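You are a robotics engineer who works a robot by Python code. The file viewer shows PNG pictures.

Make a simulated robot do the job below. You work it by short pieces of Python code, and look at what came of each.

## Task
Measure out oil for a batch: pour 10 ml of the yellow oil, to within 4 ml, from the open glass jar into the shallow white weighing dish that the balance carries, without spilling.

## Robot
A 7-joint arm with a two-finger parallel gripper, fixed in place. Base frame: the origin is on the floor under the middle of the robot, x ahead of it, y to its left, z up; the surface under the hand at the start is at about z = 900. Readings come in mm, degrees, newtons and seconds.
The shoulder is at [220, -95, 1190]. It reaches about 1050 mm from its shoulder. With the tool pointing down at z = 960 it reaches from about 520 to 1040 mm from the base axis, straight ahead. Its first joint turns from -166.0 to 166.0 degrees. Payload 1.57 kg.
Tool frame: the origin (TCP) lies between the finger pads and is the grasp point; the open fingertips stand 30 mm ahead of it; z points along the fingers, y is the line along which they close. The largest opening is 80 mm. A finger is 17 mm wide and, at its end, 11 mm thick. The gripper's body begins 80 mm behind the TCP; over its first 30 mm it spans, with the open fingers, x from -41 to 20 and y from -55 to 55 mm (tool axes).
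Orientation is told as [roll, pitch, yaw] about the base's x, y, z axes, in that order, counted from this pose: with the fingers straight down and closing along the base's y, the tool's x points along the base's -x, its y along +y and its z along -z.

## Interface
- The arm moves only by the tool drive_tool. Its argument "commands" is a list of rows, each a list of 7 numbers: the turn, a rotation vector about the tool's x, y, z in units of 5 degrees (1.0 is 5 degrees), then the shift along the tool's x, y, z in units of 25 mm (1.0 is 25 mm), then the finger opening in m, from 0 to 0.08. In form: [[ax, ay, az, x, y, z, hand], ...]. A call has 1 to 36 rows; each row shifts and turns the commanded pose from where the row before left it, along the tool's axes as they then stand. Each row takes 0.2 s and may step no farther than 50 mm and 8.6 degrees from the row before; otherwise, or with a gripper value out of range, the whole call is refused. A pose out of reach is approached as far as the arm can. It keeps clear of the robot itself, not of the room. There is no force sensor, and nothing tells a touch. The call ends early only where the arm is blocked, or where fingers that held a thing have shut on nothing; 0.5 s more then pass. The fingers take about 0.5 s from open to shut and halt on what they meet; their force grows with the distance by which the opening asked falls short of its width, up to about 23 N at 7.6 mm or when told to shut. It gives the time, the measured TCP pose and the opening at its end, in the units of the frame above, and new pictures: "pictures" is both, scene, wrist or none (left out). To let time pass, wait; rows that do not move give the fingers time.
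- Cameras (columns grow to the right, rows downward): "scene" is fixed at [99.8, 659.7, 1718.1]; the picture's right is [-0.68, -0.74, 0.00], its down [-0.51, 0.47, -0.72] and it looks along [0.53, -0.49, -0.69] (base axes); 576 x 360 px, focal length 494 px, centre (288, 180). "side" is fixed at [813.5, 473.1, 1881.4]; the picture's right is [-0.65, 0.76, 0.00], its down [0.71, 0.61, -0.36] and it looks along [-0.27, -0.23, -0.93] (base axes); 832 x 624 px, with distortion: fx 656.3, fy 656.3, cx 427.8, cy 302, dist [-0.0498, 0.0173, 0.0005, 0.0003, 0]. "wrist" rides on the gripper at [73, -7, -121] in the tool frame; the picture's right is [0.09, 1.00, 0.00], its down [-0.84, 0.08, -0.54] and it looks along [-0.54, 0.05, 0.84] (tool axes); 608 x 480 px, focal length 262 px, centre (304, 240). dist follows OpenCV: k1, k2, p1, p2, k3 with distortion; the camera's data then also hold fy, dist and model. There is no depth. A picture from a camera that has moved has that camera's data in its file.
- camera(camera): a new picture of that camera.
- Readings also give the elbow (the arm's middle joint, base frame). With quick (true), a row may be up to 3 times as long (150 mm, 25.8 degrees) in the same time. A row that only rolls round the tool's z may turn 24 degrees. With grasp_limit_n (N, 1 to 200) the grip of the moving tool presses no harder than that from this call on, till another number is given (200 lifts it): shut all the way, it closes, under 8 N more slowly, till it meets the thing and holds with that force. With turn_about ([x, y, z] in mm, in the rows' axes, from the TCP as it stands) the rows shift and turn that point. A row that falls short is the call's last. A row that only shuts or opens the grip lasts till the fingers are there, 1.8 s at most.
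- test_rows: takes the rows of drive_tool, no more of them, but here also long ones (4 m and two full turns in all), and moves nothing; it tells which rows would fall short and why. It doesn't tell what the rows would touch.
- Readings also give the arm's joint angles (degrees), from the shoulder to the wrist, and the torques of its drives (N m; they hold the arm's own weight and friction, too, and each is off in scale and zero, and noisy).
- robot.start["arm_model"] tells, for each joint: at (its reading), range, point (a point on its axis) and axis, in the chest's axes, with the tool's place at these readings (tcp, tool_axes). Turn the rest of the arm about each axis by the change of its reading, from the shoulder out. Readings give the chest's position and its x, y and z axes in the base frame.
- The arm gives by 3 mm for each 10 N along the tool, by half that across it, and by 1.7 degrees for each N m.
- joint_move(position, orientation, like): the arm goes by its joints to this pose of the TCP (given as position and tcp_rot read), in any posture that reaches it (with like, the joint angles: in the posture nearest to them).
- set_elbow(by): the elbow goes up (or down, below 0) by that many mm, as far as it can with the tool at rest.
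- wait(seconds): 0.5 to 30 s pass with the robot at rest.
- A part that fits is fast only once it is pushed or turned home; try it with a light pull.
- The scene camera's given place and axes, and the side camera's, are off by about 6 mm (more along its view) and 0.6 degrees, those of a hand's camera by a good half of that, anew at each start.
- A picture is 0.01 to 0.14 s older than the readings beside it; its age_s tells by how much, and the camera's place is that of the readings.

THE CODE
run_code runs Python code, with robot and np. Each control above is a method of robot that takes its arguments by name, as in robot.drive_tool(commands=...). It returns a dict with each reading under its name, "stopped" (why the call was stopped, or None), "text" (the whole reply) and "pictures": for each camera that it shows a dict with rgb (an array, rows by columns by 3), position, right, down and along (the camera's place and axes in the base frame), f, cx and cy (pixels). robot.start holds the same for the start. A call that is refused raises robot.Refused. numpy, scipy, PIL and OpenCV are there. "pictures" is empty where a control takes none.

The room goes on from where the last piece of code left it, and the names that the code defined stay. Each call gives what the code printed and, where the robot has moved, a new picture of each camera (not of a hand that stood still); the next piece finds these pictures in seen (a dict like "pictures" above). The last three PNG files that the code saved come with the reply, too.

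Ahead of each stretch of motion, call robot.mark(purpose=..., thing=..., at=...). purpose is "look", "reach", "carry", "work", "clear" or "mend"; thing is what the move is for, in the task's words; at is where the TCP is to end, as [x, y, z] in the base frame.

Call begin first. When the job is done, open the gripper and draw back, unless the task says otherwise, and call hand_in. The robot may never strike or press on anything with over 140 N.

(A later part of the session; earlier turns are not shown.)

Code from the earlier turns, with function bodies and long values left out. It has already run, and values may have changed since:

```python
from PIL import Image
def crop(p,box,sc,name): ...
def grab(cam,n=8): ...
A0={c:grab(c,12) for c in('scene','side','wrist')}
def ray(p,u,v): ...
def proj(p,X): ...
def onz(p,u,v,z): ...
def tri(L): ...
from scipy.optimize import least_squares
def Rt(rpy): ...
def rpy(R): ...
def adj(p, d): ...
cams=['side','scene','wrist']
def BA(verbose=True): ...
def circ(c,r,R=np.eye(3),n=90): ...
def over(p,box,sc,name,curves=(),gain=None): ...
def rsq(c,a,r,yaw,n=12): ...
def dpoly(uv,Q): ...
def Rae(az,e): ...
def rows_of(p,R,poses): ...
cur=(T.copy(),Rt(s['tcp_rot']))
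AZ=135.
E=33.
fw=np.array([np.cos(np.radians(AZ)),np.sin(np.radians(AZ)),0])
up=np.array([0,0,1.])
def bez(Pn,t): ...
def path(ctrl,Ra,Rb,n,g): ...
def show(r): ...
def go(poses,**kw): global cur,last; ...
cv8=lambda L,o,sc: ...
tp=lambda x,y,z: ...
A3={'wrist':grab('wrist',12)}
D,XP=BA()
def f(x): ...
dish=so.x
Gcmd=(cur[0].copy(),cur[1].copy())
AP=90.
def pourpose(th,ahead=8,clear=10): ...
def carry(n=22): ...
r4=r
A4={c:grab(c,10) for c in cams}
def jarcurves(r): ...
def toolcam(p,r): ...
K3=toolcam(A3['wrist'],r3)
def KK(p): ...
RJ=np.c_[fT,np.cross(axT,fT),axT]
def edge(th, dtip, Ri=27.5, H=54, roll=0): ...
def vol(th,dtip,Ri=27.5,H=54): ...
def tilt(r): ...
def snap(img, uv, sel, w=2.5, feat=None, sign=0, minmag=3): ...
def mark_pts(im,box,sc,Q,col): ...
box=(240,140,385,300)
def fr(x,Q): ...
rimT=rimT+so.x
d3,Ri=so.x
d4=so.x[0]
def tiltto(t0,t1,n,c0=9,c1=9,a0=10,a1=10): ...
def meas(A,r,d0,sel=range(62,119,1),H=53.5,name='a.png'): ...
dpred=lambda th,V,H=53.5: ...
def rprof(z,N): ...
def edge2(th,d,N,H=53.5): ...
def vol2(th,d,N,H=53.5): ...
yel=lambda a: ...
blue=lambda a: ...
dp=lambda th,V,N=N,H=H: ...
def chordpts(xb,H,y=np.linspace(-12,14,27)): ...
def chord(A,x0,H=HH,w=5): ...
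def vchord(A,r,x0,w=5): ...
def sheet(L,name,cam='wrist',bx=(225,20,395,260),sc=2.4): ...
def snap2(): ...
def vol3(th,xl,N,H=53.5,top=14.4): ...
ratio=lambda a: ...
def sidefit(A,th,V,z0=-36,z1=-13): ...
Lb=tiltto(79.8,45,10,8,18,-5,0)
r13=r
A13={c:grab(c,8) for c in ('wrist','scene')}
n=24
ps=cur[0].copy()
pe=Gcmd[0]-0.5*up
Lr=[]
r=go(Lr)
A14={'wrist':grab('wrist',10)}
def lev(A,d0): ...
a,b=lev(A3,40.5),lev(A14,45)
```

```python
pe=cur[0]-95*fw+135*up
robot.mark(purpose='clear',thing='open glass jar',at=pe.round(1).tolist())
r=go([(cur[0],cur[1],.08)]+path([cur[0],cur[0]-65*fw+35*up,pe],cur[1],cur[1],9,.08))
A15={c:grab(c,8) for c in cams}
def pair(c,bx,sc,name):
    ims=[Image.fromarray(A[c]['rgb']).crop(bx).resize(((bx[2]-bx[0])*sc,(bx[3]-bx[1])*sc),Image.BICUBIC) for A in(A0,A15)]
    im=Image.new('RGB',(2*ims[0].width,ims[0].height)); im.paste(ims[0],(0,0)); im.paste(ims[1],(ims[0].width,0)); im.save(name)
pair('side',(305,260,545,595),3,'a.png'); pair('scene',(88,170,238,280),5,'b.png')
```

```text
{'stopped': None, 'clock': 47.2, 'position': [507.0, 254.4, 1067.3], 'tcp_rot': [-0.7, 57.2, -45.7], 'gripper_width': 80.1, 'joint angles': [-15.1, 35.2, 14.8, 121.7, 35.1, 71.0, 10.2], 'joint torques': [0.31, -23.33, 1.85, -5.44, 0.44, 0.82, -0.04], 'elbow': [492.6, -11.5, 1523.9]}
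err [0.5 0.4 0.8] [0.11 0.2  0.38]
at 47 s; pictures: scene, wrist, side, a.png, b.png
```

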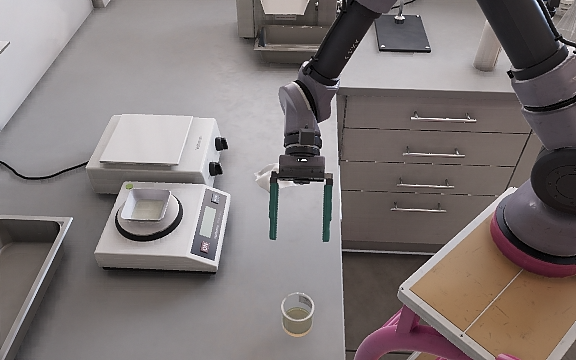

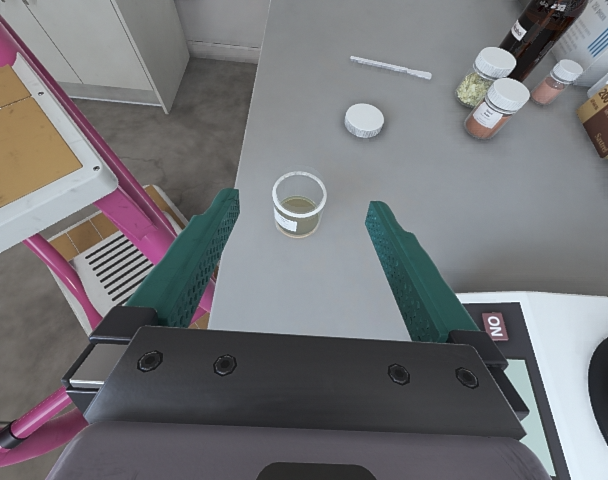

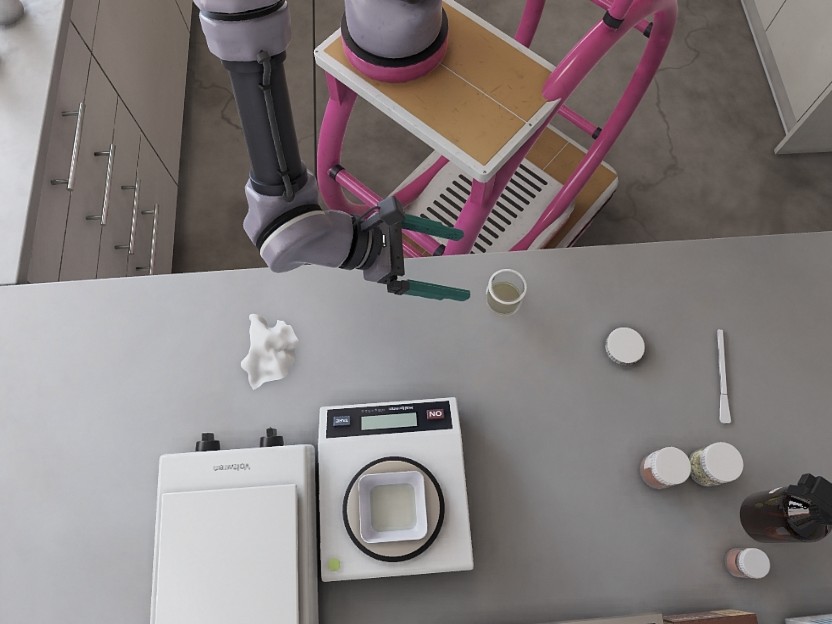

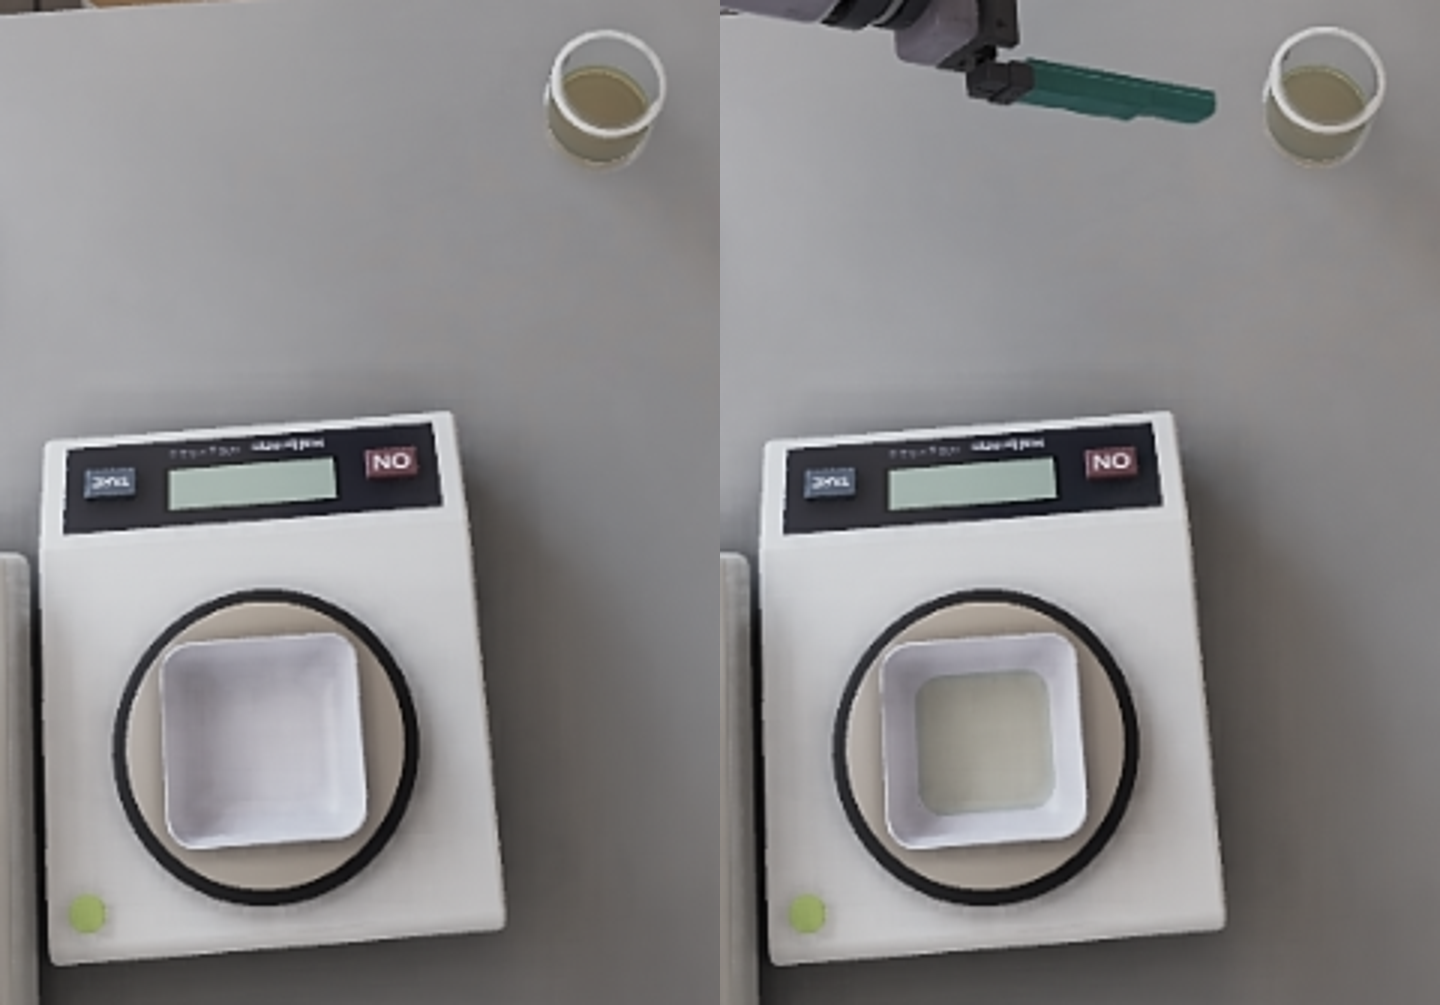

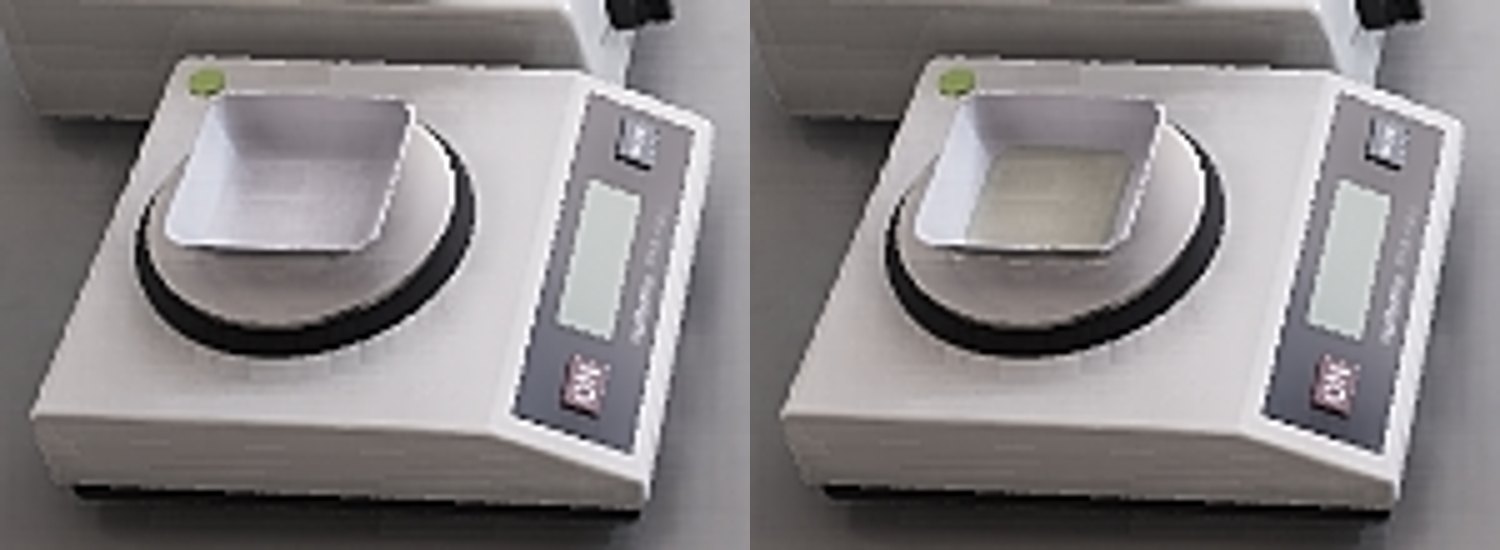

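```python
cv=[(rsq([dish[0],dish[1],978],30,8,dish[5])[::3],'red')]
over(adj(A15['scene'],D['scene']),(108,180,192,248),12,'a.png',cv,(90,230))
over(adj(A15['side'],D['side']),(335,450,455,570),8,'b.png',cv,(90,230));
```

```text
at 47 s; pictures: a.png, b.png
```

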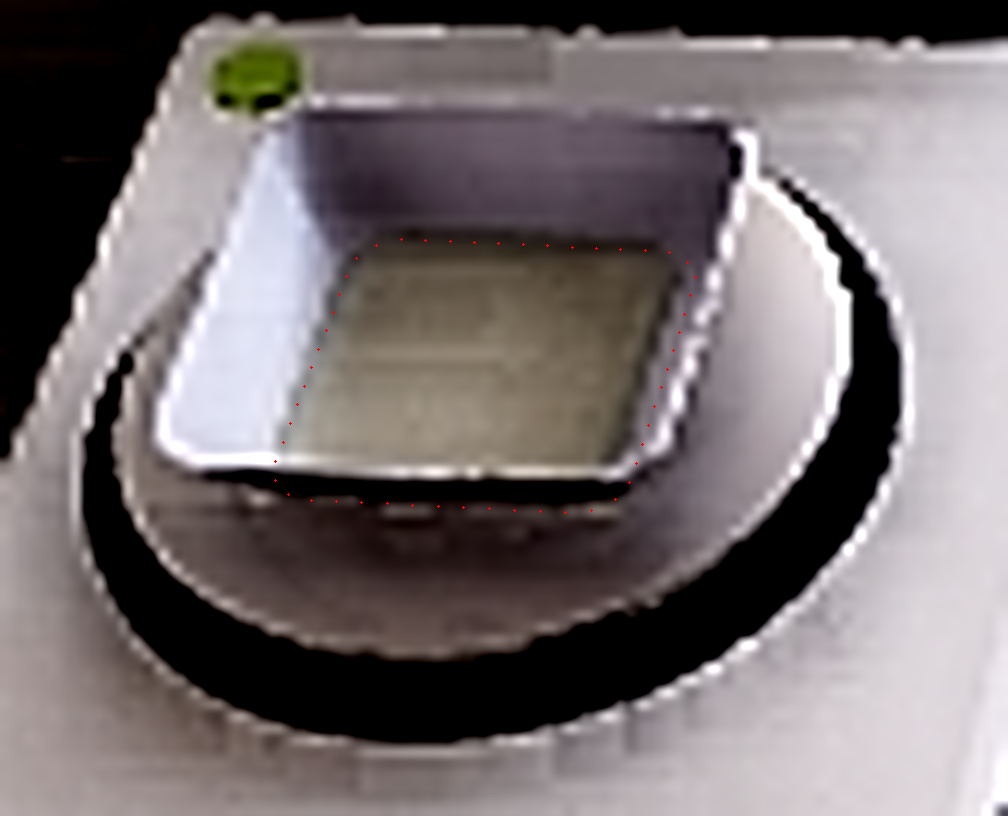

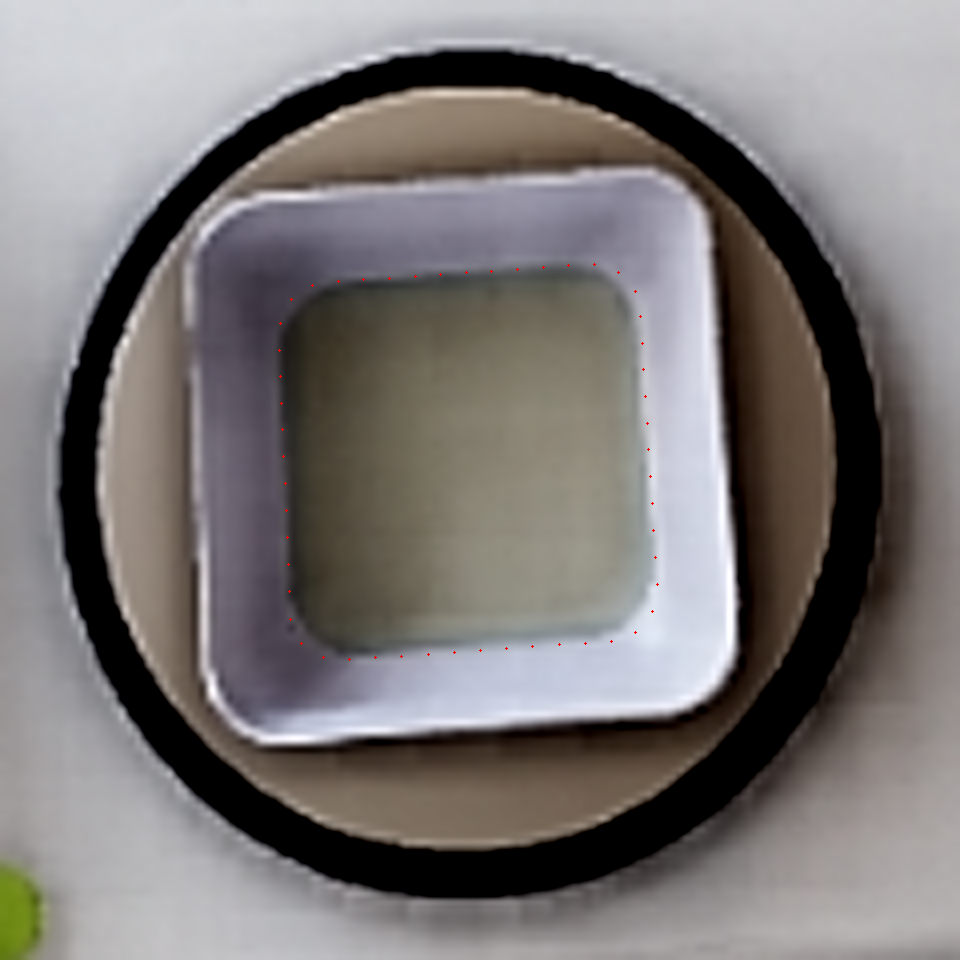

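Request:
hand_in()

```text
Handed in.
```

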